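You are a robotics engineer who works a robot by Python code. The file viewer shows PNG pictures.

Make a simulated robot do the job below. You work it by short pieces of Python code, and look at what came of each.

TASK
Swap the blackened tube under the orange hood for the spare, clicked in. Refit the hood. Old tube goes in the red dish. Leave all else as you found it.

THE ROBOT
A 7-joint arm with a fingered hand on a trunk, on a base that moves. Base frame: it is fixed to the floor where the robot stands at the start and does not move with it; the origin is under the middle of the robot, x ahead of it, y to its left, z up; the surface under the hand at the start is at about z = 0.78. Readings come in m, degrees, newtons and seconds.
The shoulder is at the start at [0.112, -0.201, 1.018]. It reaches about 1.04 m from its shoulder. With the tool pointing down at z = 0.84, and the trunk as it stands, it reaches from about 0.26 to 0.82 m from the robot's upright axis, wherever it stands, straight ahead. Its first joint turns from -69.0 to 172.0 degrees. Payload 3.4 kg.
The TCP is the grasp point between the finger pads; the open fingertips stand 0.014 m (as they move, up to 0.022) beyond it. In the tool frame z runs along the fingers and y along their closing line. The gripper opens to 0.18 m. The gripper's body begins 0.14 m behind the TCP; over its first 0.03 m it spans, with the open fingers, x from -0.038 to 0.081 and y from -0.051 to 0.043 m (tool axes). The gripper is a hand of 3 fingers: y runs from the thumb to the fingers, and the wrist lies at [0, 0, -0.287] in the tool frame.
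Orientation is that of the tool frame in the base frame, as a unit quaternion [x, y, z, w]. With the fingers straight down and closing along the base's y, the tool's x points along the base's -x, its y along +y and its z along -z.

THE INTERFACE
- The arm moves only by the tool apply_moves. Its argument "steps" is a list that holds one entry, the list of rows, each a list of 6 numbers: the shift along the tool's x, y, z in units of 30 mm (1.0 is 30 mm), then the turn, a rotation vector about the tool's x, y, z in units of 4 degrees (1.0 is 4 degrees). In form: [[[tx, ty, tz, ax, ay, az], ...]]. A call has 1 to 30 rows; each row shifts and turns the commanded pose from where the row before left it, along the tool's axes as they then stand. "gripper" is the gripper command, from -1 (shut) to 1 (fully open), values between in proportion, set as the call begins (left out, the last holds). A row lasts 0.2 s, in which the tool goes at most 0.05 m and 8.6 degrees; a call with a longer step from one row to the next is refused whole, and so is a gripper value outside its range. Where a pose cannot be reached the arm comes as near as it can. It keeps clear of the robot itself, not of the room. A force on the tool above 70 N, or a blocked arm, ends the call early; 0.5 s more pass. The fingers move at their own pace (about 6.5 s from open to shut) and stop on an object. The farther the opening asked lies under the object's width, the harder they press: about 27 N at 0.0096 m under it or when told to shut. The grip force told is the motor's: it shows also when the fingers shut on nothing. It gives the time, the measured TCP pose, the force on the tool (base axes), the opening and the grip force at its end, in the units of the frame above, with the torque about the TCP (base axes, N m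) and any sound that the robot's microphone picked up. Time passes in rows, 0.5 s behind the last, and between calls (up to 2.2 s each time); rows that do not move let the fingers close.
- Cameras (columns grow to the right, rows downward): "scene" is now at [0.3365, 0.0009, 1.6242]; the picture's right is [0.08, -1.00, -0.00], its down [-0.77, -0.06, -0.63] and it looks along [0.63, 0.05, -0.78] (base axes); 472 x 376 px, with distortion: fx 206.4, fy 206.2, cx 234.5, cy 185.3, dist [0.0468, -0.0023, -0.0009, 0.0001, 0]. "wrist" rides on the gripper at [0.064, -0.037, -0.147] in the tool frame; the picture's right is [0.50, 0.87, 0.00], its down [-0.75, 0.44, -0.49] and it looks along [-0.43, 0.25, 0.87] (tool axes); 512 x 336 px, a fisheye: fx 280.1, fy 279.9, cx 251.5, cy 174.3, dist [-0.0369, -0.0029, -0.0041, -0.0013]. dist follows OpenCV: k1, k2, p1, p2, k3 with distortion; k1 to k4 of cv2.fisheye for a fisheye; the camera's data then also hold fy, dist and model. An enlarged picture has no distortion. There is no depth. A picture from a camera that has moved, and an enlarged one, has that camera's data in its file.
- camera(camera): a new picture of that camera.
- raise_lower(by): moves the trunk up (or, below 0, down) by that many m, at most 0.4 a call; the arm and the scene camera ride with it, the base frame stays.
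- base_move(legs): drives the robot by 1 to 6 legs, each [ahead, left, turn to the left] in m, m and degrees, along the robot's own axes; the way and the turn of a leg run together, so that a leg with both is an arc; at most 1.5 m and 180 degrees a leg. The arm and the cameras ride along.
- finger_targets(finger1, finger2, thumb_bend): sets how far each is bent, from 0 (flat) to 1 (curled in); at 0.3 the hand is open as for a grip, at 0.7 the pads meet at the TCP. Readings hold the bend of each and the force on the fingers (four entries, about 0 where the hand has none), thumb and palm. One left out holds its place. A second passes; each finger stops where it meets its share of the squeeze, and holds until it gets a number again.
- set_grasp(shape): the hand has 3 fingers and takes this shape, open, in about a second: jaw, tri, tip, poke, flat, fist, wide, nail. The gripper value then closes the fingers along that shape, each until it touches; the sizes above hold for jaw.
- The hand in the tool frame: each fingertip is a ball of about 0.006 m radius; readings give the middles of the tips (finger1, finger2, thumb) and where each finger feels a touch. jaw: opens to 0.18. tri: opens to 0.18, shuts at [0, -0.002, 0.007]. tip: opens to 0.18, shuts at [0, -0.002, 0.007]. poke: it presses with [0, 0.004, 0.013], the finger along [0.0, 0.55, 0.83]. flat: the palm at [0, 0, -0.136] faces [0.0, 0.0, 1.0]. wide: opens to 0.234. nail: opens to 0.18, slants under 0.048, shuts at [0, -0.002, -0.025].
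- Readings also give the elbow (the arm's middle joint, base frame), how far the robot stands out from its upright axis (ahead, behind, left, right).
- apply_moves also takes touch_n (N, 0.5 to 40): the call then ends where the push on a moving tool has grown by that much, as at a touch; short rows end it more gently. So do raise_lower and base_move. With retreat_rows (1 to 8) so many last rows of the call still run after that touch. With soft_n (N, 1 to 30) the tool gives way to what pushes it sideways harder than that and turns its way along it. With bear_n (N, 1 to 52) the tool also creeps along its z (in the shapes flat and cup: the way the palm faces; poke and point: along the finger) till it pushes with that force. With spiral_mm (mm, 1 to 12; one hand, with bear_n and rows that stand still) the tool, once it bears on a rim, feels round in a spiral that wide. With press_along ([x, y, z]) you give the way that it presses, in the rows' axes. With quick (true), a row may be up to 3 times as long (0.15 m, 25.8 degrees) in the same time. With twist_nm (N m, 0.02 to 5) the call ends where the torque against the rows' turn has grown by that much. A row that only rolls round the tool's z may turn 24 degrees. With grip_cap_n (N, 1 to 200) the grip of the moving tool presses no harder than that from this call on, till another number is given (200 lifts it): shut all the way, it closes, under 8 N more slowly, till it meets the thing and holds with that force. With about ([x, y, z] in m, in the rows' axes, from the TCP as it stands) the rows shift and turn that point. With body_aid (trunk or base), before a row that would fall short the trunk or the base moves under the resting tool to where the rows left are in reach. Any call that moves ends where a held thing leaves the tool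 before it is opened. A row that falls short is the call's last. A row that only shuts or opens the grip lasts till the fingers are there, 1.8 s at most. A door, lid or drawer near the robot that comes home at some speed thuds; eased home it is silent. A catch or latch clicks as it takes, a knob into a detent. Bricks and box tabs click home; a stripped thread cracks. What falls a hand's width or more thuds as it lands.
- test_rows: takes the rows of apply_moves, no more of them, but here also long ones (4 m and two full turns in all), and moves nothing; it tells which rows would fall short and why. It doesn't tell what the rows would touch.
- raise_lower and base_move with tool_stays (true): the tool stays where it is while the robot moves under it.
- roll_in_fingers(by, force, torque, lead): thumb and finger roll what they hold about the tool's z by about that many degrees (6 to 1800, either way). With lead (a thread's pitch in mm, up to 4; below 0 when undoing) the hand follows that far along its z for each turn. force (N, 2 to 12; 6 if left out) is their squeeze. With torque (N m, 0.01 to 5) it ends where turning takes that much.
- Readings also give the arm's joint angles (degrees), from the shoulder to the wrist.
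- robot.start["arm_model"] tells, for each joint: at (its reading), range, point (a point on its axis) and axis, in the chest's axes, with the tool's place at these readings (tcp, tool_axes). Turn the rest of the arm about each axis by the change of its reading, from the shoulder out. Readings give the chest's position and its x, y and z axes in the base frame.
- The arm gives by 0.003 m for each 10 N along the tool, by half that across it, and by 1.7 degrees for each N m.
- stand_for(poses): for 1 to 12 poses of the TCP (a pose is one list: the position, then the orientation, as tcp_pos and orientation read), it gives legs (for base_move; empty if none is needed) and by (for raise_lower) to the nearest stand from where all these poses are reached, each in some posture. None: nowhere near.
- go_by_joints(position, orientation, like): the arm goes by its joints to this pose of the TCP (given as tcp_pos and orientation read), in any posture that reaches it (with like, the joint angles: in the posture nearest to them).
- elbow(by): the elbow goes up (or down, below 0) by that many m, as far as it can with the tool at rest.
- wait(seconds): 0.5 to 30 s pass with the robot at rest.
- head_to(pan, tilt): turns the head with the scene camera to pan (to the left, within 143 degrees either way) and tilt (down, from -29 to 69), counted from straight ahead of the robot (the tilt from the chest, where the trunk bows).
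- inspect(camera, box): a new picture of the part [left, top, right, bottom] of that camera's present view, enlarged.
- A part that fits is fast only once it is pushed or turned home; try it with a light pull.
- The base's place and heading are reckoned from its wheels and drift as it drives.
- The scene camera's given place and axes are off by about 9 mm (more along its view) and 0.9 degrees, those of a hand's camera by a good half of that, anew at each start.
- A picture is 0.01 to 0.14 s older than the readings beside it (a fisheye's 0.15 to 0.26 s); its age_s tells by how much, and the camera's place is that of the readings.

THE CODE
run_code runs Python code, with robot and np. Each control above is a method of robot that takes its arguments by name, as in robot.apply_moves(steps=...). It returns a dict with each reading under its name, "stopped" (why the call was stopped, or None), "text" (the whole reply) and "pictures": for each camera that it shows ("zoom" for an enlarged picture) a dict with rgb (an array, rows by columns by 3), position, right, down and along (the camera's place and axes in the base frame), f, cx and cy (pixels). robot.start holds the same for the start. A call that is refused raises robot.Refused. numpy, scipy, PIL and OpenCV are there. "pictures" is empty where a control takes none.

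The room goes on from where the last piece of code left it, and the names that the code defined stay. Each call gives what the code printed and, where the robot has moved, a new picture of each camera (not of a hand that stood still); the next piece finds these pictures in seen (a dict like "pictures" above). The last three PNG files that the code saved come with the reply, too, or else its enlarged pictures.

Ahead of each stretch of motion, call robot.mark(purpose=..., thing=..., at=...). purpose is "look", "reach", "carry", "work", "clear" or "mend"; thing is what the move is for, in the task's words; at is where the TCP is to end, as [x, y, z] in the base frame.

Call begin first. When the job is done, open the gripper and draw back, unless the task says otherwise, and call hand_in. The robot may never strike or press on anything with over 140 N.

Request:
begin()

```text
The code runs in /workdir/runs/start0.
clock: 0.0
tcp_pos: [0.4894, -0.0942, 0.9923]
orientation: [-0.001, 1.0, 0.001, -0.001]
wrist_force: [0.7, -0.8, 0.6]
ft_torque: [-0.03, 0.02, -0.01]
grip_width: 0.1799
finger_force: 0.1
shape: jaw
bend: [0.3, 0.3, 0.3]
finger forces: [0.0, 0.1, 0.1, 0.0, 0.0, 0.1]
fingertips: [[0.0828, 0.0479, 0.0064], [-0.0827, 0.0485, 0.0065], [-0.0002, -0.0966, 0.0076]]
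joint angles: [124.4, 36.2, -70.2, 101.9, -69.4, 115.2, 162.7]
elbow: [0.4231, -0.4032, 1.1232]
trunk travel left (down, up): [-0.13, 0.412]
robot x, y, heading: [0.0037, -0.0011, -0.0]
stands out: [0.601, 0.255, 0.235, 0.487]
chest position: [0.0977, -0.0038, 1.023]
chest axes: [[0.9498, 0.0011, -0.313], [0.0, 1.0, 0.0036], [0.313, -0.0035, 0.9498]]
head pan, tilt: [4.6, 50.7]
at 0 s; pictures: scene, wrist
```

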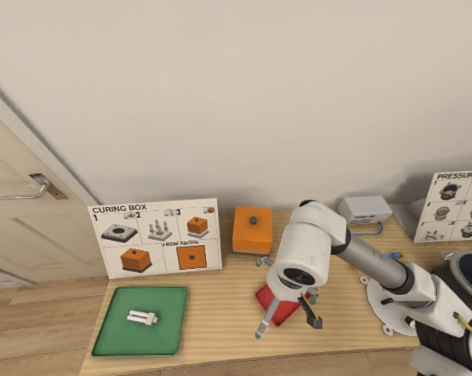

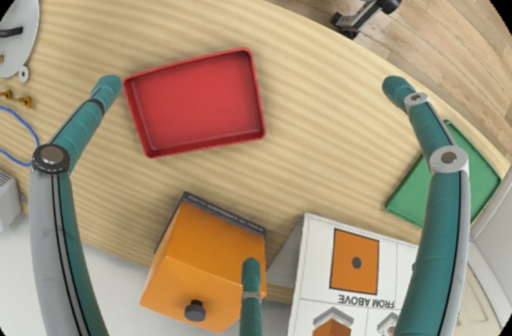

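```python
from PIL import Image
import json
print(robot.start.keys())
print(robot.start["arm_model"])
def save(p,name):
    Image.fromarray(p['rgb']).save(name)
r=robot.inspect(camera="scene", box=[85,195,230,285]); save(r['pictures']['zoom'],'card.png')
print({k:(v if k!='rgb' else v.shape) for k,v in r['pictures']['zoom'].items()})
r=robot.inspect(camera="scene", box=[85,275,195,365]); save(r['pictures']['zoom'],'tray.png')
r=robot.inspect(camera="scene", box=[215,195,295,275]); save(r['pictures']['zoom'],'hood.png')
```

```text
dict_keys(['stopped', 'text', 'clock', 'tcp_pos', 'orientation', 'wrist_force', 'ft_torque', 'grip_width', 'finger_force', 'shape', 'bend', 'finger forces', 'fingertips', 'joint angles', 'elbow', 'trunk travel left (down, up)', 'robot x, y, heading', 'stands out', 'chest position', 'chest axes', 'head pan, tilt', 'pictures', 'arm_model'])
{'at': [124.45, 36.16, -70.2, 101.86, -69.37, 115.2, 162.67], 'range': [[-66.0, 170.0], [-23.0, 147.0], [-147.0, 147.0], [2.0, 144.0], [-164.0, 164.0], [-115.0, 115.0], [-172.0, 172.0]], 'point': [[0.0147, -0.1223, -0.0001], [0.0146, -0.1973, 0.0002], [0.0912, -0.2653, 0.0535], [0.2782, -0.3995, 0.1969], [0.3147, -0.3146, 0.2704], [0.2842, -0.0855, 0.3672], [0.3016, -0.0859, 0.3151]], 'axis': [[-0.0011, -1.0, 0.0035], [0.5697, -0.0035, -0.8218], [0.6629, -0.5892, 0.462], [-0.7006, -0.2704, 0.6604], [0.1222, 0.8663, 0.4844], [-0.9048, 0.2978, -0.3043], [0.3171, -0.0059, -0.9484]], 'slides': [False, False, False, False, False, False, False], 'tcp': [0.3752, -0.0872, 0.0948], 'tool_axes': [[-0.9484, -0.0001, -0.3171], [0.0018, 1.0, -0.0056], [0.3171, -0.0059, -0.9484]]}
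{'position': array([3.3650e-01, 9.0000e-04, 1.6242e+00]), 'right': array([ 0.0806, -0.9967, -0.004 ]), 'down': array([-0.7741, -0.06  , -0.6302]), 'along': array([ 0.628 ,  0.0539, -0.7764]), 'f': 687.0, 'cx': 486.6, 'cy': 7.6, 'age_s': 0.026, 'rgb': (376, 472, 3)}
at 0 s; pictures: card.png, tray.png, hood.png
```

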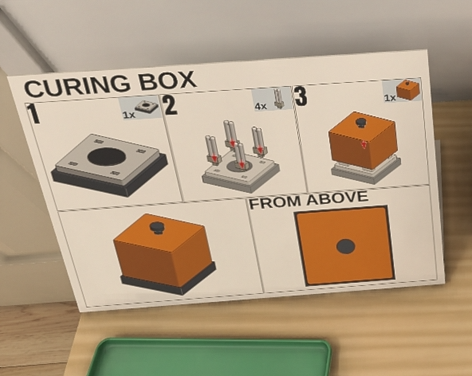

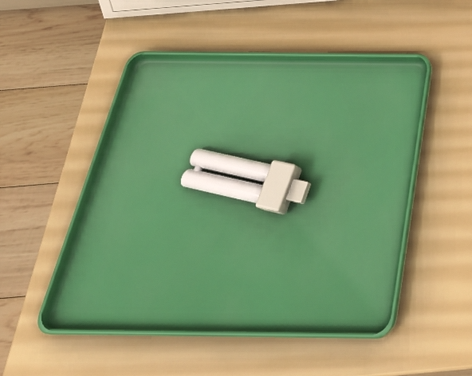

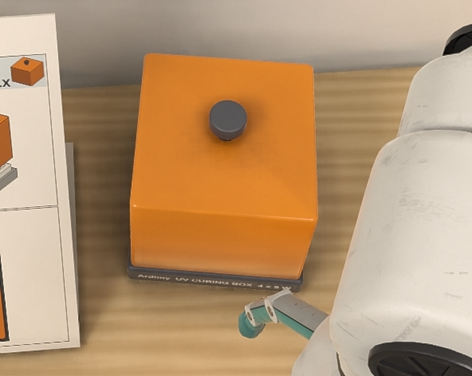

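```python
Z={}
def zoom(cam,box,name,scale=2):
    r=robot.inspect(camera=cam, box=box); p=r['pictures']['zoom']; Z[name]=p
    im=Image.fromarray(p['rgb']); 
    if scale!=1: im=im.resize((im.width*scale,im.height*scale),Image.LANCZOS)
    im.save(name+'.png'); p['scale']=scale
    print(name,{k:(v if k!='rgb' else v.shape) for k,v in p.items()})
    return p
zoom('scene',[135,205,185,245],'card2')
zoom('scene',[120,300,165,336],'spare')
zoom('wrist',[130,180,290,336],'hoodw')
```

```text
card2 {'position': array([3.3650e-01, 9.0000e-04, 1.6242e+00]), 'right': array([ 0.0806, -0.9967, -0.004 ]), 'down': array([-0.7741, -0.06  , -0.6302]), 'along': array([ 0.628 ,  0.0539, -0.7764]), 'f': 1944.6, 'cx': 931.5, 'cy': -184.2, 'age_s': 0.026, 'rgb': (376, 472, 3), 'scale': 2}
spare {'position': array([3.3650e-01, 9.0000e-04, 1.6242e+00]), 'right': array([ 0.0806, -0.9967, -0.004 ]), 'down': array([-0.7741, -0.06  , -0.6302]), 'along': array([ 0.628 ,  0.0539, -0.7764]), 'f': 2215.3, 'cx': 1198.6, 'cy': -1202.9, 'age_s': 0.026, 'rgb': (376, 472, 3), 'scale': 2}
hoodw {'position': array([ 0.4237, -0.1318,  1.139 ]), 'right': array([-5.001e-01,  8.660e-01,  6.000e-04]), 'down': array([0.7539, 0.4351, 0.4923]), 'along': array([ 0.4261,  0.2467, -0.8705]), 'f': 723.6, 'cx': 396.0, 'cy': -14.9, 'age_s': 0.193, 'rgb': (512, 512, 3), 'scale': 2}
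at 0 s; pictures: card2.png, spare.png, hoodw.png
```

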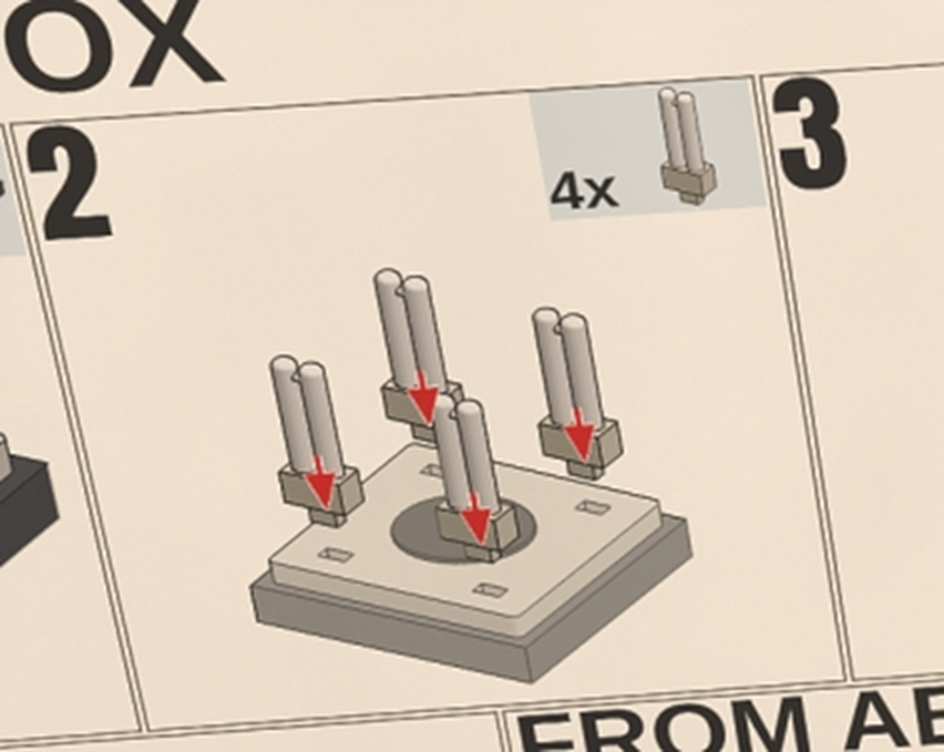

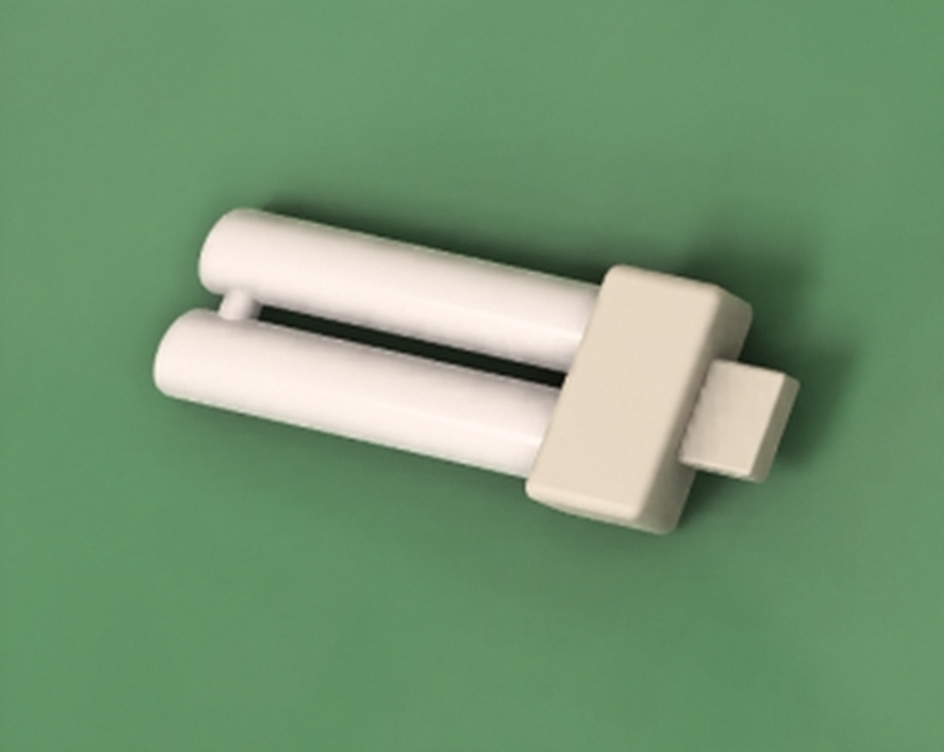

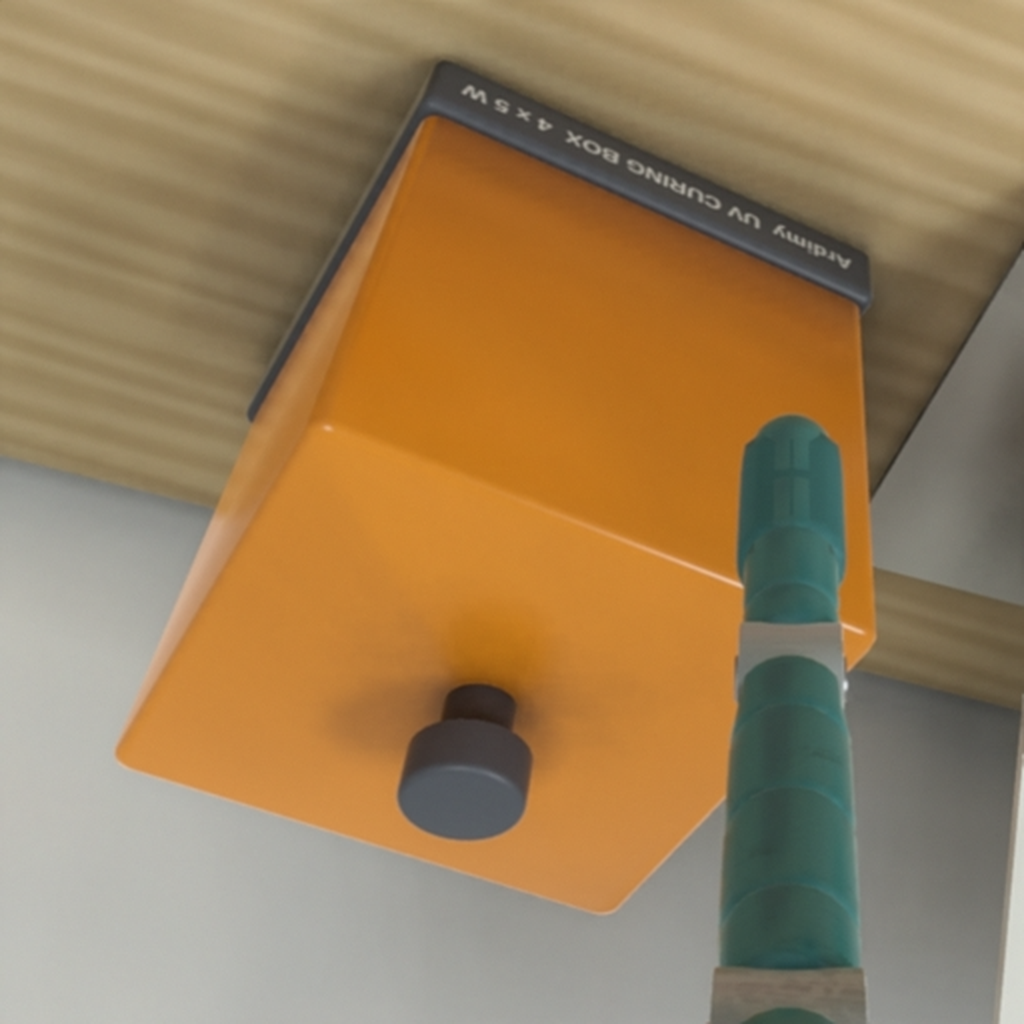

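```python
zoom('scene',[220,200,290,262],'hoods')
zoom('wrist',[110,30,280,170],'dishw')
zoom('scene',[200,180,472,376],'right')
```

```text
hoods {'position': array([3.3650e-01, 9.0000e-04, 1.6242e+00]), 'right': array([ 0.0806, -0.9967, -0.004 ]), 'down': array([-0.7741, -0.06  , -0.6302]), 'along': array([ 0.628 ,  0.0539, -0.7764]), 'f': 1260.6, 'cx': 111.3, 'cy': -90.0, 'age_s': 0.026, 'rgb': (376, 472, 3), 'scale': 2}
dishw {'position': array([ 0.4237, -0.1318,  1.139 ]), 'right': array([-5.001e-01,  8.660e-01,  6.000e-04]), 'down': array([0.7539, 0.4351, 0.4923]), 'along': array([ 0.4261,  0.2467, -0.8705]), 'f': 683.0, 'cx': 434.2, 'cy': 482.7, 'age_s': 0.193, 'rgb': (512, 512, 3), 'scale': 2}
right {'position': array([3.3650e-01, 9.0000e-04, 1.6242e+00]), 'right': array([ 0.0806, -0.9967, -0.004 ]), 'down': array([-0.7741, -0.06  , -0.6302]), 'along': array([ 0.628 ,  0.0539, -0.7764]), 'f': 374.6, 'cx': 62.5, 'cy': 37.5, 'age_s': 0.026, 'rgb': (376, 472, 3), 'scale': 2}
at 0 s; pictures: hoods.png, dishw.png, right.png
```

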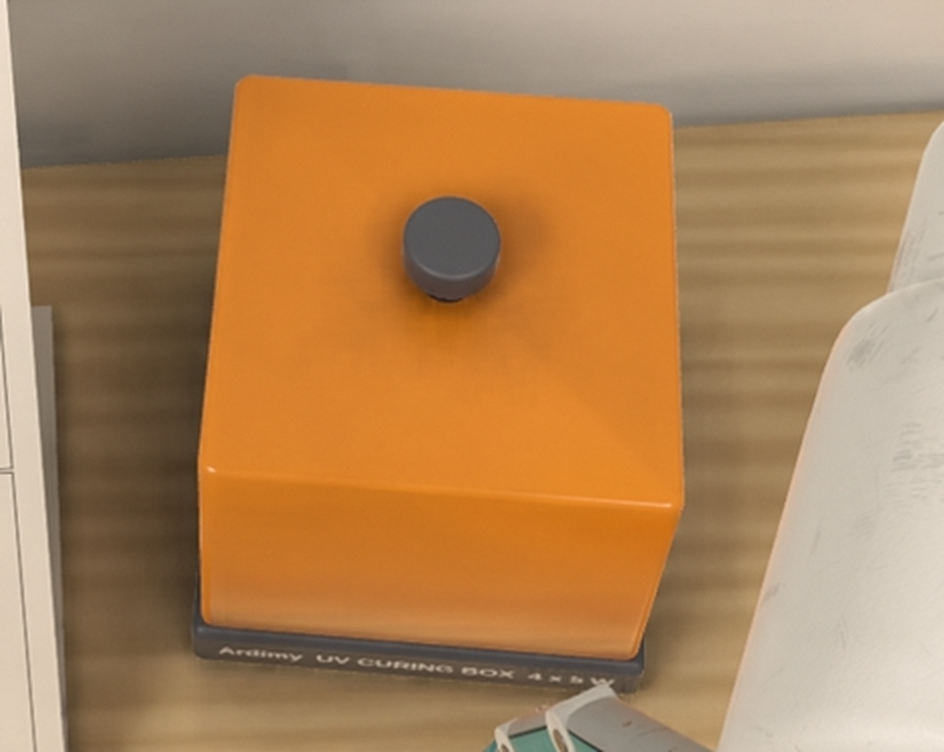

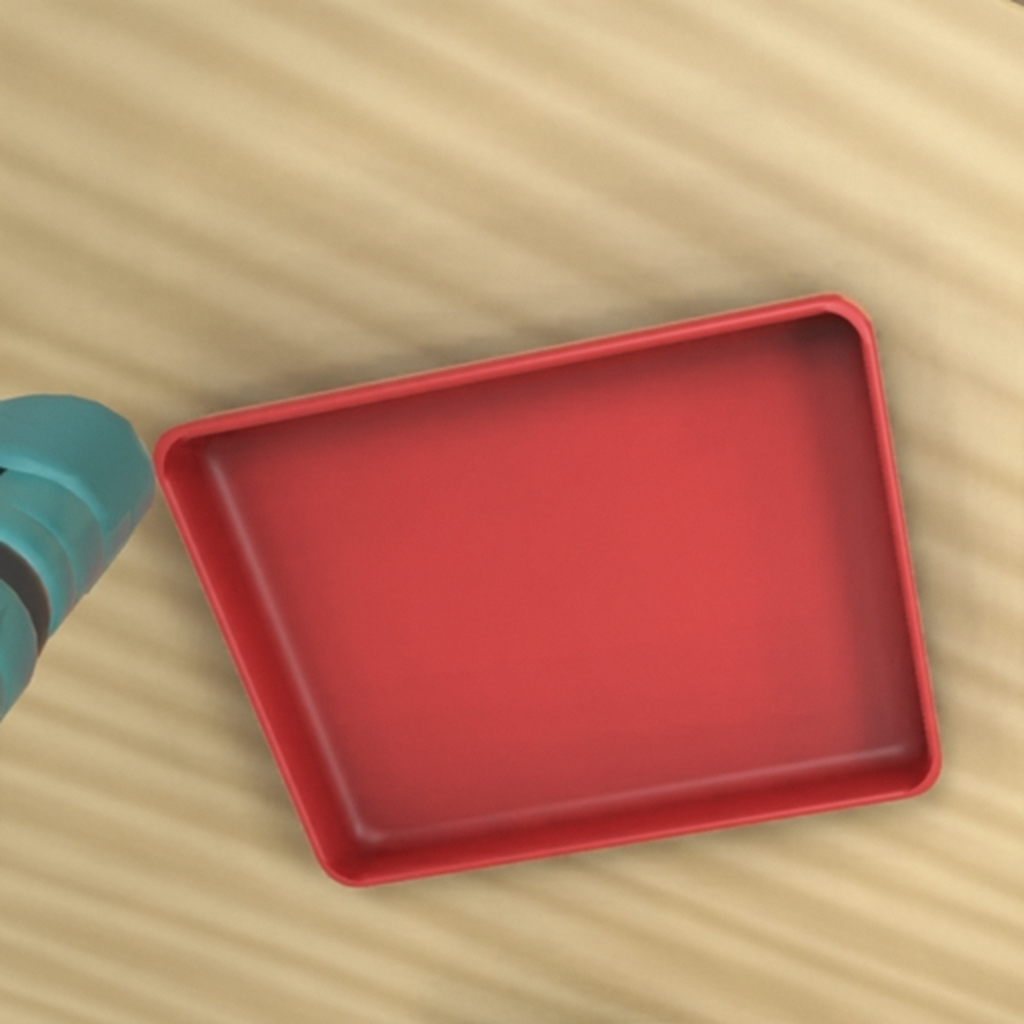

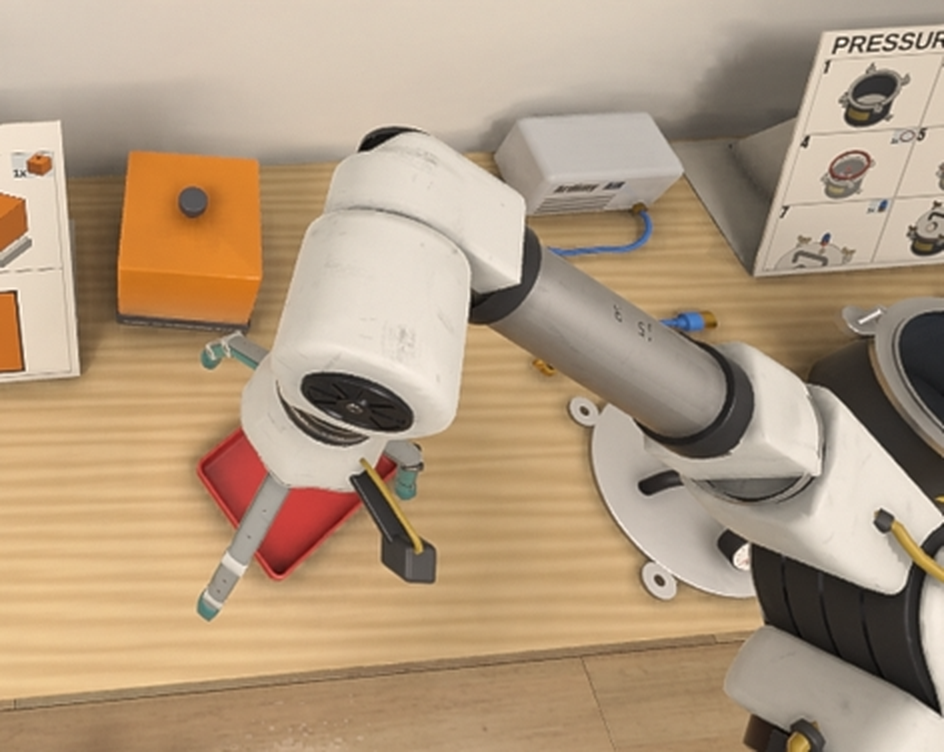

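```python
from scipy.spatial.transform import Rotation as Rot, Slerp
from scipy.optimize import least_squares
np.set_printoptions(precision=4,suppress=True)
def ray(p,uv):
    s=p.get('scale',1)
    u=(uv[0]+0.5)/s-0.5; v=(uv[1]+0.5)/s-0.5
    d=np.array(p['along'])+np.array(p['right'])*(u-p['cx'])/p['f']+np.array(p['down'])*(v-p['cy'])/p['f']
    return np.array(p['position']),d/np.linalg.norm(d)
def onz(p,uv,z):
    o,d=ray(p,uv); return o+d*(z-o[2])/d[2]
def proj(p,X):
    s=p.get('scale',1); v=np.array(X)-p['position']; z=v@p['along']
    return np.array([(p['cx']+p['f']*(v@p['right'])/z+0.5)*s-0.5,(p['cy']+p['f']*(v@p['down'])/z+0.5)*s-0.5])
def tri(*obs):
    A=np.zeros((3,3));b=np.zeros(3);rs=[ray(p,uv) for p,uv in obs]
    for o,d in rs:
        M=np.eye(3)-np.outer(d,d);A+=M;b+=M@o
    X=np.linalg.solve(A,b)
    return X,[round(float(np.linalg.norm(np.cross(X-o,d))),4) for o,d in rs]
S,W=Z['hoods'],Z['hoodw']
pairs={'knob':((451,238),(463,802)),'topFR':((672,505),(327,428)),'topFL':((210,468),(862,631)),'topBR':((669,106),(118,760)),'topBL':((238,76),(612,912)),
'botFR':((635,657),(428,117)),'botFL':((204,623),(859,306)),'baseFL':((195,656),(868,254))}
for k,(a,b) in pairs.items(): print(k,*tri((S,a),(W,b)))
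print('dish',*tri((Z['right'],(277,579)),(Z['dishw'],(860,300))))
print('dish',*tri((Z['right'],(196,468)),(Z['dishw'],(938,790))))
R0=Rot.from_quat(robot.start['orientation']);p0=np.array(robot.start['tcp_pos'])
for t in robot.start['fingertips']:
    X=p0+R0.apply(t); print(X,proj(Z['right'],X),proj(W,X),proj(Z['dishw'],X))
for uv in [(160,432),(860,298),(940,790),(335,887)]: print(onz(Z['dishw'],uv,0.805))
for uv in [(610,266),(722,287),(640,520),(527,493),(215,250),(170,350),(790,372),(752,478)]: print(onz(Z['spare'],uv,0.80))
```

```text
knob [ 0.7226 -0.0367  0.9567] [0.0031, 0.0031]
topFR [ 0.6477 -0.1013  0.9437] [0.002, 0.002]
topFL [0.6591 0.029  0.9296] [0.0064, 0.0064]
topBR [ 0.7876 -0.1043  0.9342] [0.0002, 0.0002]
topBL [0.7953 0.0324 0.9277] [0.0041, 0.0041]
botFR [ 0.6393 -0.1033  0.8536] [0.0041, 0.0041]
botFL [0.6535 0.0308 0.8284] [0.0078, 0.0078]
baseFL [0.6511 0.0338 0.8066] [0.0081, 0.0081]
dish [ 0.4322 -0.1257  0.7991] [0.0108, 0.0108]
dish [ 0.5101 -0.0535  0.84  ] [0.011, 0.011]
[ 0.4065 -0.0465  0.9862] [202.8107 565.0597] [1605.2393 -532.9828] [1636.0378  490.478 ]
[ 0.572  -0.0455  0.9857] [204.7364 335.9356] [795.5911 461.4098] [ 871.8176 1429.0769]
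[ 0.4898 -0.1908  0.9845] [390.3688 456.1329] [ -30.5119 -536.5359] [ 92.066  487.1242]
[ 0.5465 -0.2489  0.805 ]
[ 0.442  -0.1233  0.805 ]
[ 0.5321 -0.0475  0.805 ]
[ 0.6384 -0.1752  0.805 ]
[0.4284 0.3006 0.8   ]
[0.427  0.2817 0.8   ]
[0.3953 0.2844 0.8   ]
[0.3973 0.3033 0.8   ]
[0.4255 0.365  0.8   ]
[0.4115 0.3668 0.8   ]
[0.4165 0.2672 0.8   ]
[0.4021 0.2687 0.8   ]
at 0 s; pictures: none, as the robot has not moved
```

```python
from PIL import ImageDraw
def zoomq(cam,box,name):
    r=robot.inspect(camera=cam, box=box); p=r['pictures']['zoom']; Z[name]=p; p['scale']=1; return p
def mosaic(ims,name):
    w=sum(i.width for i in ims);h=max(i.height for i in ims);M=Image.new('RGB',(w,h));x=0
    for i in ims: M.paste(i,(x,0));x+=i.width
    M.save(name)
tips0=[p0+R0.apply(t) for t in robot.start['fingertips']]
def sphere_outline(p,X,r):
    v=X-p['position'];d=np.linalg.norm(v);v=v/d
    a=np.cross(v,[0.3,0.5,0.8]);a/=np.linalg.norm(a);b=np.cross(v,a)
    return [tuple(proj(p,X+r*(np.cos(t)*a+np.sin(t)*b))) for t in np.linspace(0,2*np.pi,40)]
ims=[]
for i,b in enumerate([[375,65,425,115],[226,245,276,295],[83,62,133,112]]):
    p=zoomq('wrist',b,f'wt{i}');im=Image.fromarray(p['rgb']);d=ImageDraw.Draw(im);d.line(sphere_outline(p,tips0[i],0.006),fill=(255,0,0));ims.append(im);print(proj(p,tips0[i]),p['f'])
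mosaic(ims,'wt.png')
ims=[]
for i,b in enumerate([[243,322,273,346],[245,250,275,274],[299,286,329,310]]):
    p=zoomq('scene',b,f'st{i}');im=Image.fromarray(p['rgb']);d=ImageDraw.Draw(im);d.line(sphere_outline(p,tips0[i],0.006),fill=(255,0,0));ims.append(im);print(proj(p,tips0[i]),p['f'])
mosaic(ims,'st.png')
```

```text
[130.0364 283.2504] 1698.8
[263.5796 212.0338] 1910.0
[328.7753 298.0267] 1734.9
[208.3652  14.4506] 3311.0
[180.1331 116.3035] 3267.1
[155.0448  93.4909] 3302.2
at 0 s; pictures: wt.png, st.png
```

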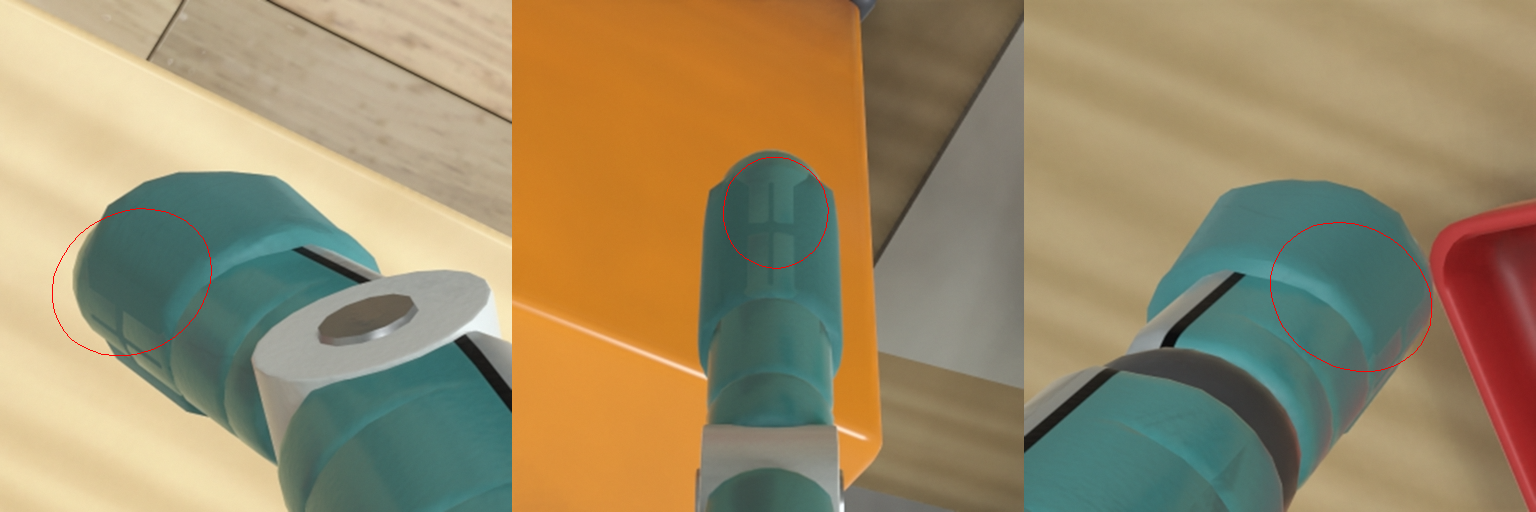

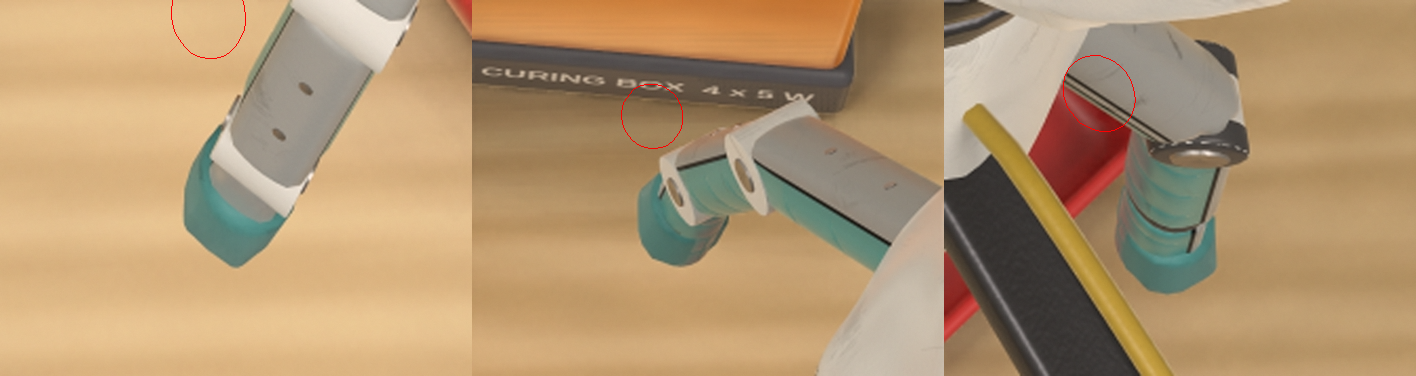

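```python
zoom('wrist',[280,190,430,336],'cardw')
zoom('scene',[160,225,230,280],'cards')
a=zoomq('wrist',[0,40,70,130],'lidw');b=zoomq('scene',[345,260,405,345],'lids')
mosaic([Image.fromarray(a['rgb']),Image.fromarray(b['rgb'])],'lid.png')
```

```text
cardw {'position': array([ 0.4237, -0.1318,  1.139 ]), 'right': array([-0.5001,  0.866 ,  0.0006]), 'down': array([0.7539, 0.4351, 0.4923]), 'along': array([ 0.4261,  0.2467, -0.8705]), 'f': 630.3, 'cx': -64.7, 'cy': -23.3, 'age_s': 0.193, 'rgb': (512, 512, 3), 'scale': 2}
cards {'position': array([0.3365, 0.0009, 1.6242]), 'right': array([ 0.0806, -0.9967, -0.004 ]), 'down': array([-0.7741, -0.06  , -0.6302]), 'along': array([ 0.628 ,  0.0539, -0.7764]), 'f': 1401.2, 'cx': 502.0, 'cy': -265.1, 'age_s': 0.026, 'rgb': (376, 472, 3), 'scale': 2}
at 0 s; pictures: cardw.png, cards.png, lid.png
```

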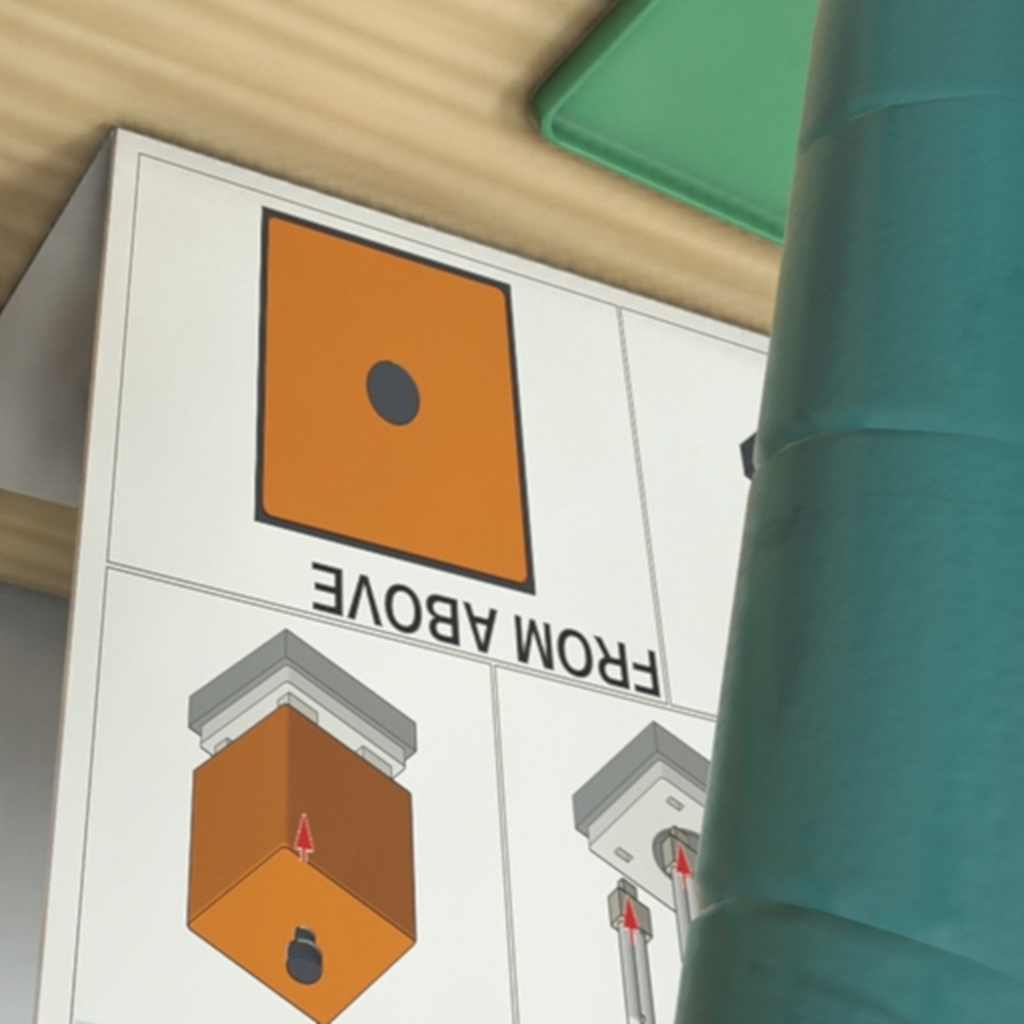

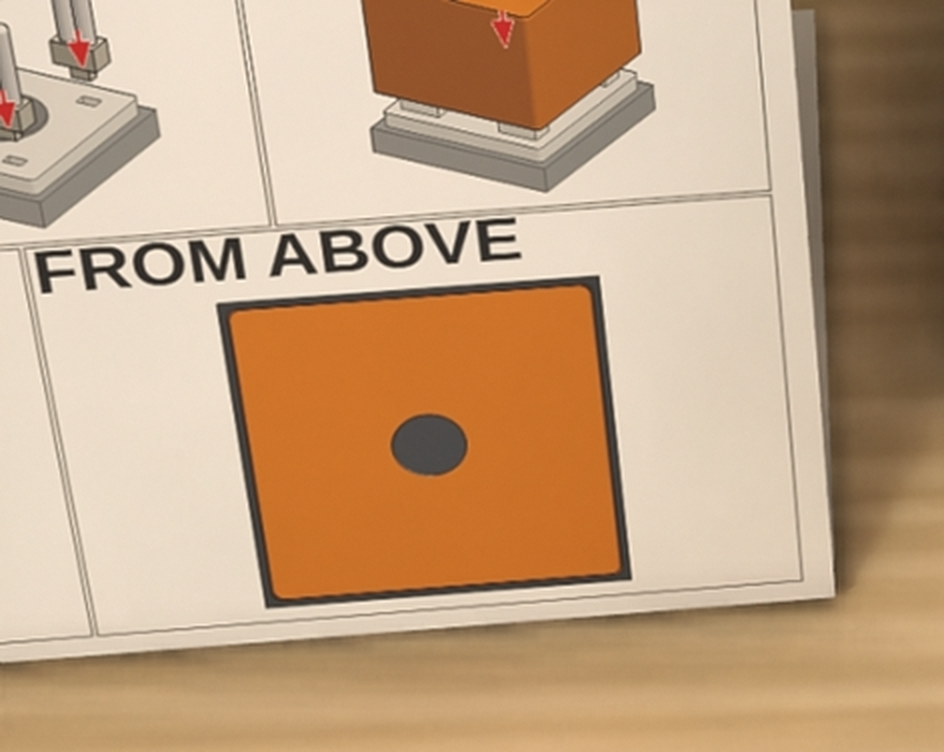

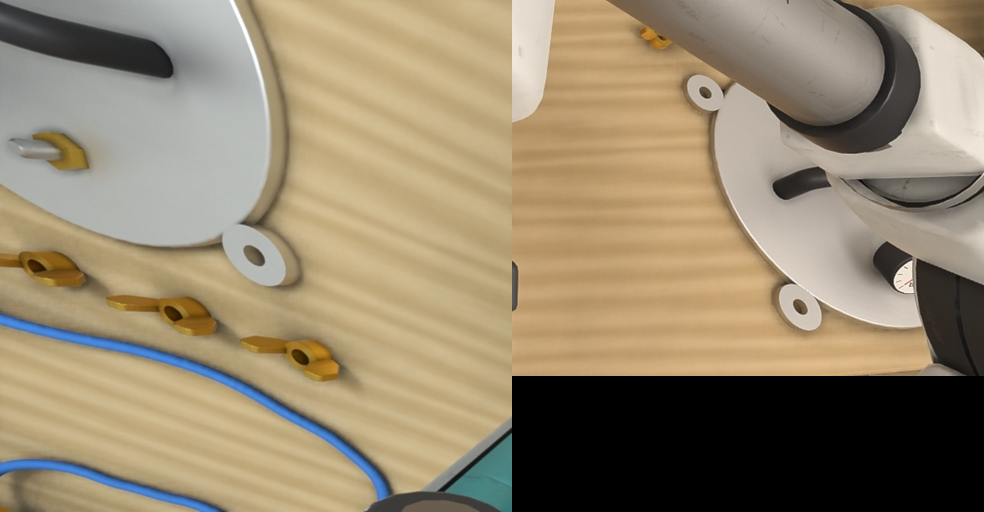

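```python
CAL={'scene':np.zeros(6),'wrist':np.zeros(6)}
def camof(p): return 'scene' if p['rgb'].shape[0]==376 else 'wrist'
def pose(p,cal=None):
    c=(cal or CAL)[camof(p)]
    if 'M' not in p:
        p['M']=Rot.from_matrix(np.array([p['right'],p['down'],p['along']]).T).as_matrix()
    M=p['M']
    return np.array(p['position'])+M@c[:3], M@Rot.from_rotvec(c[3:]).as_matrix()
def ray(p,uv,cal=None):
    s=p.get('scale',1);o,M=pose(p,cal)
    u=(uv[0]+0.5)/s-0.5; v=(uv[1]+0.5)/s-0.5
    d=M@np.array([(u-p['cx'])/p['f'],(v-p['cy'])/p['f'],1]);return o,d/np.linalg.norm(d)
def proj(p,X,cal=None):
    s=p.get('scale',1);o,M=pose(p,cal);v=(np.array(X)-o)@M
    return np.stack([(p['cx']+p['f']*v[...,0]/v[...,2]+0.5)*s-0.5,(p['cy']+p['f']*v[...,1]/v[...,2]+0.5)*s-0.5],-1)
OBS={ # name: list of (pic, uv, sigma)
'knob':[('hoods',(451,238),2),('hoodw',(463,803),2)],
'topBR':[('hoods',(670,106),4),('hoodw',(118,760),4)],
'topBL':[('hoods',(238,77),4),('hoodw',(612,912),4)],
'botFR':[('hoods',(635,657),4),('hoodw',(428,117),4)],
'botFL':[('hoods',(204,623),4),('hoodw',(858,306),4)],
'c0':[('cards',(429,444.5),1),('cardw',(392.5,392.5),1)],
'c1':[('cards',(217,303),1.5),('cardw',(535,594),1.5)],
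'c2':[('cards',(599,275),1.5),('cardw',(254,520),1.5)],
'c3':[('cards',(632,579),1.5),('cardw',(262,207),1.5)],
'c4':[('cards',(266,608),1.5),('cardw',(510,284),1.5)],
'c5':[('cards',(802,580),1.5),('cardw',(140,153),1.5)],
'c6':[('cards',(505,48),1.5),('cardw',(304,814),1.5)],
'c7':[('cards',(44,228),1.5),('cardw',(654,722),1.5)],
'lid':[('lids',(193,93),1),('lidw',(254,255),1.5)],
'dish1':[('right',(277,577),3),('dishw',(855,305),8)],
'dish2':[('right',(198,468),3),('dishw',(932,785),8)],
}
KNOWN=[('st0',(243,185),15,tips0[0]),('st1',(213,235),12,tips0[1]),('st2',(211,245),15,tips0[2]),
('wt0',(152,268),10,tips0[0]),('wt1',(258,207),5,tips0[1]),('wt2',(329,290),10,tips0[2])]
PT={}
def BA(extra=None,verbose=True):
    names=list(OBS)
    X0=np.concatenate([tri(*[(Z[a],uv) for a,uv,s in OBS[n]])[0] for n in names])
    sig=np.array([.006,.006,.009,.011,.011,.011,.0033,.0033,.005,.006,.006,.006])
    def f(x):
        cal={'scene':x[:6],'wrist':x[6:12]};res=[x[:12]/sig];P={n:x[12+3*i:15+3*i] for i,n in enumerate(names)}
        for n in names:
            for a,uv,s in OBS[n]: res.append((proj(Z[a],P[n],cal)-uv)/s)
        for a,uv,s,X in KNOWN: res.append((proj(Z[a],X,cal)-uv)/s)
        if extra: res.append(np.array(extra(P)))
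        return np.concatenate(res)
    sol=least_squares(f,np.r_[CAL['scene'],CAL['wrist'],X0],loss='soft_l1',f_scale=2,x_scale=0.01)
    x=sol.x;CAL['scene']=x[:6];CAL['wrist']=x[6:12]
    sd=np.sqrt(np.diag(np.linalg.inv(sol.jac.T@sol.jac)))
    print('cost',sol.cost,CAL,sd[:12])
    for i,n in enumerate(names):
        PT[n]=x[12+3*i:15+3*i]
        if verbose: print(n,PT[n],sd[12+3*i:15+3*i],[np.round(proj(Z[a],PT[n])-uv,1).tolist() for a,uv,s in OBS[n]])
    if verbose:
        for a,uv,s,X in KNOWN: print(a,proj(Z[a],X)-uv)
BA()
```

```text
cost 6.1705197798374485 {'scene': array([-0.0026, -0.0091,  0.0104,  0.0142, -0.0023,  0.0001]), 'wrist': array([-0.0002,  0.0001,  0.0012, -0.0031,  0.0002, -0.0037])} [0.0037 0.0045 0.0061 0.0058 0.005  0.0046 0.001  0.0011 0.0008 0.0047
 0.0047 0.0038]
knob [ 0.7551 -0.0288  0.9399] [0.0041 0.0016 0.0028] [[-0.1, 0.1], [-0.1, 0.0]]
topBR [ 0.8265 -0.1007  0.9138] [0.0056 0.0016 0.0038] [[-3.2, 1.0], [-2.4, -0.2]]
topBL [0.8277 0.0432 0.913 ] [0.0057 0.0027 0.0039] [[-0.6, 0.4], [-0.6, 0.1]]
botFR [ 0.6829 -0.1007  0.8023] [0.0044 0.0015 0.0064] [[1.4, -0.9], [1.3, -0.2]]
botFL [0.6843 0.0431 0.7993] [0.0042 0.0028 0.006 ] [[0.8, -0.9], [1.0, -0.5]]
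c0 [0.6325 0.196  0.8367] [0.003  0.0043 0.0045] [[0.1, -0.1], [0.1, -0.1]]
c1 [0.6503 0.2518 0.882 ] [0.0033 0.005  0.004 ] [[-0.2, 0.4], [-0.5, 0.4]]
c2 [0.6666 0.1479 0.8823] [0.0033 0.0036 0.0037] [[-0.0, 0.1], [-0.1, 0.1]]
c3 [0.6143 0.1396 0.7924] [0.0029 0.0037 0.0052] [[0.1, -0.2], [0.2, -0.2]]
c4 [0.598  0.244  0.7911] [0.0029 0.0052 0.0054] [[-0.1, 0.1], [-0.2, 0.2]]
c5 [0.6196 0.091  0.7871] [0.0029 0.0031 0.0052] [[-0.1, 0.2], [-0.2, 0.1]]
c6 [0.7003 0.1717 0.947 ] [0.0036 0.0038 0.003 ] [[0.2, -0.3], [0.3, -0.2]]
c7 [0.6574 0.2959 0.9071] [0.0035 0.0056 0.0039] [[0.1, -0.2], [0.3, -0.2]]
lid [ 0.6216 -0.4523  0.7878] [0.0039 0.0058 0.0073] [[0.1, 0.1], [0.0, 0.2]]
dish1 [ 0.447  -0.1228  0.7954] [0.0023 0.0018 0.0194] [[0.5, 2.2], [-1.1, 4.2]]
dish2 [ 0.534  -0.0483  0.8007] [0.004  0.0027 0.0123] [[0.6, -1.3], [2.1, -2.0]]
st0 [0.1371 0.2398]
st1 [-3.9825  0.8316]
st2 [-1.449  -5.9094]
wt0 [-9.0541  6.3259]
wt1 [4.4505 0.758 ]
wt2 [-5.3815 -8.4048]
at 0 s; pictures: none, as the robot has not moved
```

```python
import cv2
def topdown(p,xr,yr,z,res,grid=0.1):
    xs=np.arange(xr[1],xr[0],-res);ys=np.arange(yr[1],yr[0],-res)
    G=np.stack([*np.meshgrid(xs,ys,indexing='ij'),np.full((len(xs),len(ys)),z)],-1)
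    s=p.get('scale',1);uv=((proj(p,G)+0.5)/s-0.5).astype(np.float32)
    o,M=pose(p);uv[((G-o)@M)[...,2]<=0]=-10
    im=Image.fromarray(cv2.remap(p['rgb'],uv[...,0],uv[...,1],cv2.INTER_CUBIC));d=ImageDraw.Draw(im,'RGBA')
    if grid:
        for x in np.arange(np.ceil(xr[0]/grid)*grid,xr[1],grid):
            r_=(xr[1]-x)/res;d.line([(0,r_),(im.width,r_)],fill=(0,0,255,90));d.text((2,r_),f'{x:.2f}',fill=(0,0,255))
        for y in np.arange(np.ceil(yr[0]/grid)*grid,yr[1],grid):
            c=(yr[1]-y)/res;d.line([(c,0),(c,im.height)],fill=(0,0,255,90));d.text((c+2,2),f'{y:.2f}',fill=(0,0,255))
    return im
p=zoomq('scene',[70,150,420,376],'all0');topdown(p,(0.25,0.95),(-0.6,0.55),0.78,0.001).save('mapS.png')
p=zoomq('wrist',[10,0,420,336],'allw0');topdown(p,(0.25,0.95),(-0.6,0.55),0.78,0.001).save('mapW.png')
topdown(Z['spare'],(0.39,0.50),(0.25,0.39),0.793,0.00015,0.01).save('mapSp.png')
for uv in [(610,266),(722,287),(640,520),(527,493)]: print(onz(Z['spare'],uv,0.804))
for uv in [(752,310),(672,535)]: print(onz(Z['spare'],uv,0.784))
```

```text
[0.4524 0.3054 0.804 ]
[0.451  0.2865 0.804 ]
[0.4194 0.2891 0.804 ]
[0.4215 0.3078 0.804 ]
[0.4507 0.2874 0.784 ]
[0.4196 0.2903 0.784 ]
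at 0 s; pictures: mapS.png, mapW.png, mapSp.png
```

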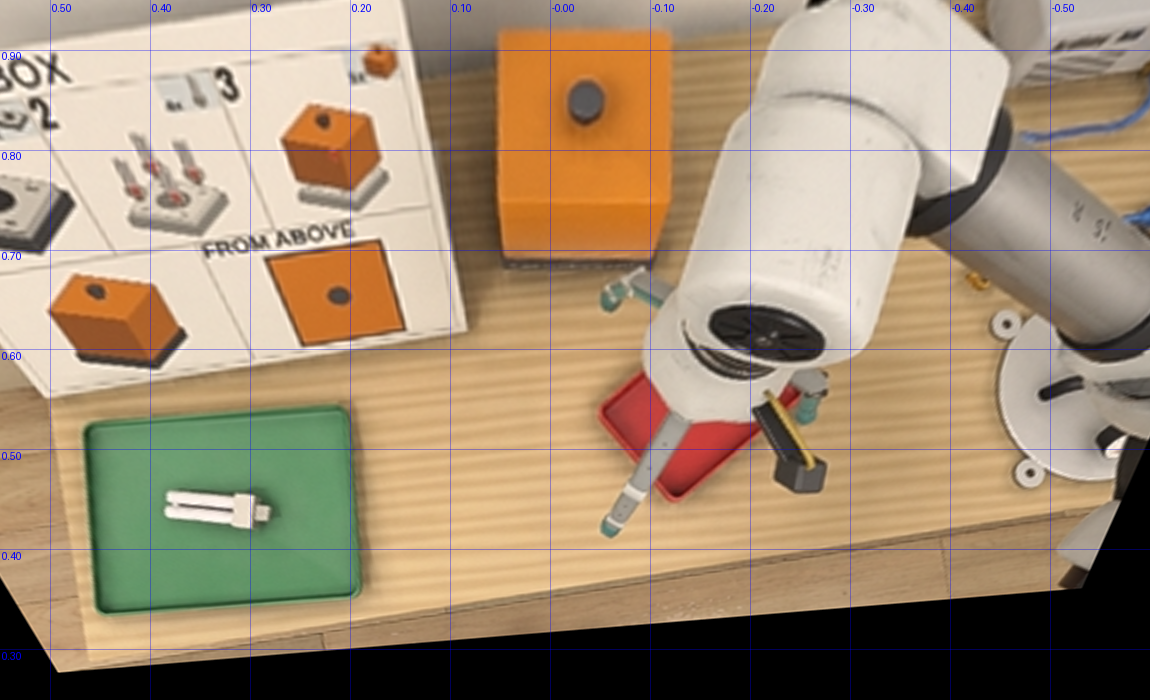

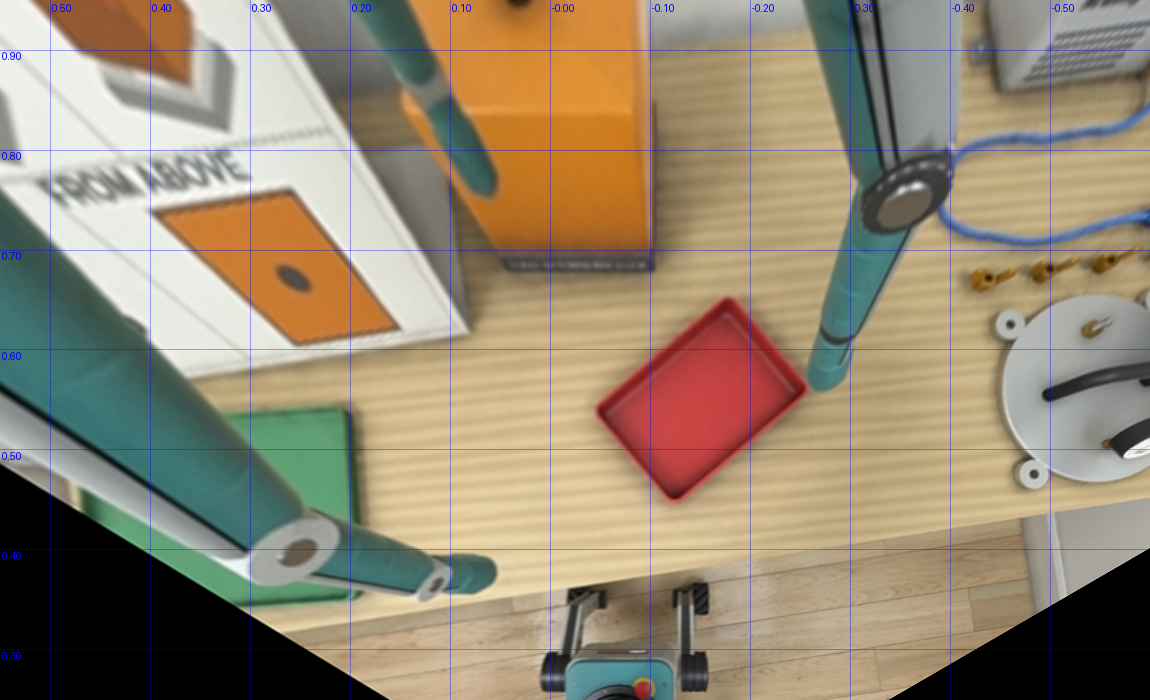

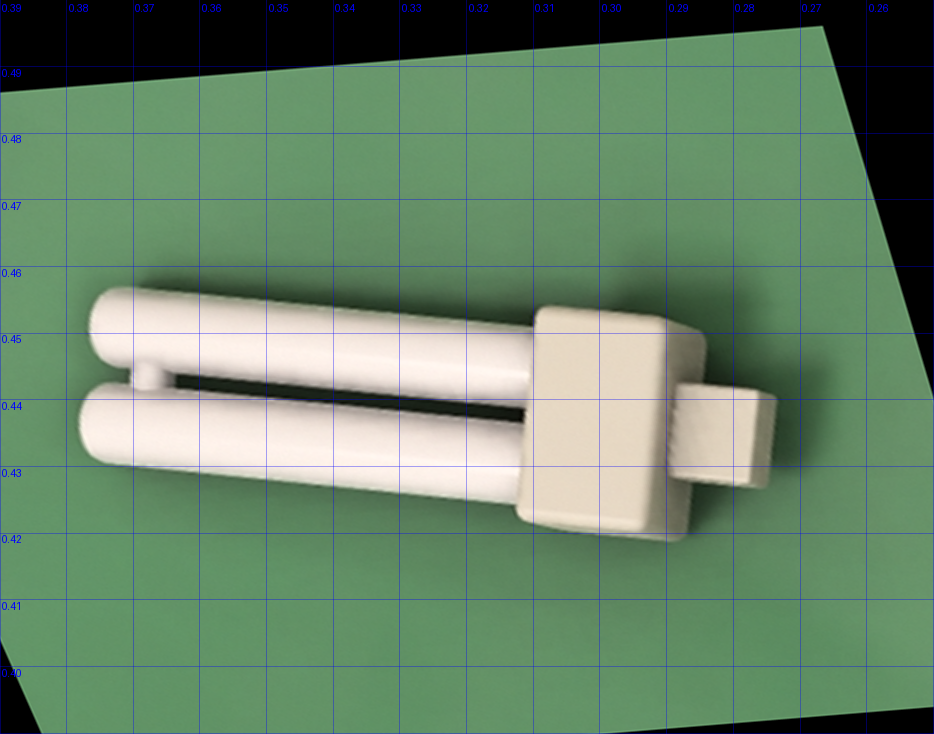

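```python
ST=dict(robot.start)
def upd(r,show=True):
    global ST
    ST=r
    if show:
        for k in ['stopped','clock','tcp_pos','orientation','wrist_force','ft_torque','grip_width','finger_force','bend','finger forces','fingertips','joint angles']:
            if k in r: print(k,r[k])
        known=set(robot.start.keys())
        for k in r:
            if k not in known: print('*',k,r[k])
    return r
def cur(): return np.array(ST['tcp_pos'],float),Rot.from_quat(ST['orientation'])
DOWN=Rot.from_quat([0,1,0,0])
def Rz(d): return Rot.from_euler('z',d,degrees=True)
def rows_from(poses,start=None):
    p,R=start or cur();out=[]
    for q,Q in poses:
        out.append([*(R.inv().apply(np.array(q)-p)/0.03),*(np.degrees((R.inv()*Q).as_rotvec())/4)]);p,R=np.array(q,float),Q
    return [[float(v) for v in r] for r in out]
def P7(p,R): return [float(v) for v in (*p,*R.as_quat())]
for yaw in [0,-30,30,60]:
    R=Rz(yaw)*DOWN
    r=robot.test_rows(steps=[rows_from([([0.755,-0.029,0.99],R),([0.755,-0.029,0.943],R),([0.755,-0.029,1.07],R),([0.765,-0.26,1.07],R),([0.765,-0.26,0.92],R)])]);print(yaw,r['text'])
print(robot.stand_for(poses=[P7([0.755,-0.029,0.943],DOWN),P7([0.755,-0.029,1.07],DOWN),P7([0.765,-0.26,1.07],DOWN)]))
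```

```text
0 would fall short: row 3 (row 3: joint 6 at its end (1 is at the shoulder); short by 0.007 m and 0.0 degrees; another posture of the arm reaches the last pose; with body_aid the robot looks for a place from which the rows are in reach)
fingertips at the last pose, as now bent (base frame): [[0.68, -0.212, 0.915], [0.846, -0.212, 0.915], [0.763, -0.356, 0.915]]
-30 would fall short: row 3 (row 3: joint 6 at its end (1 is at the shoulder); short by 0.007 m and 0.0 degrees; another posture of the arm reaches the last pose; with body_aid the robot looks for a place from which the rows are in reach)
fingertips at the last pose, as now bent (base frame): [[0.715, -0.177, 0.915], [0.859, -0.26, 0.915], [0.715, -0.343, 0.915]]
30 would fall short: row 3 (row 3: joint 6 at its end (1 is at the shoulder); short by 0.007 m and 0.0 degrees; another posture of the arm reaches the last pose; with body_aid the robot looks for a place from which the rows are in reach)
fingertips at the last pose, as now bent (base frame): [[0.667, -0.26, 0.915], [0.811, -0.177, 0.915], [0.811, -0.343, 0.915]]
60 would fall short: row 3 (row 3: joint 6 at its end (1 is at the shoulder); short by 0.007 m and 0.0 degrees; another posture of the arm reaches the last pose; with body_aid the robot looks for a place from which the rows are in reach)
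fingertips at the last pose, as now bent (base frame): [[0.68, -0.308, 0.915], [0.763, -0.164, 0.915], [0.846, -0.308, 0.915]]
{'stopped': None, 'text': 'legs: [[0.15, -0.075, 0.0], [0.0, 0.0, 15.0]]\nby: 0.0', 'legs': [[0.15, -0.075, 0.0], [0.0, 0.0, 15.0]], 'by': 0.0, 'pictures': {}}
at 0 s; pictures: scene, wrist
```

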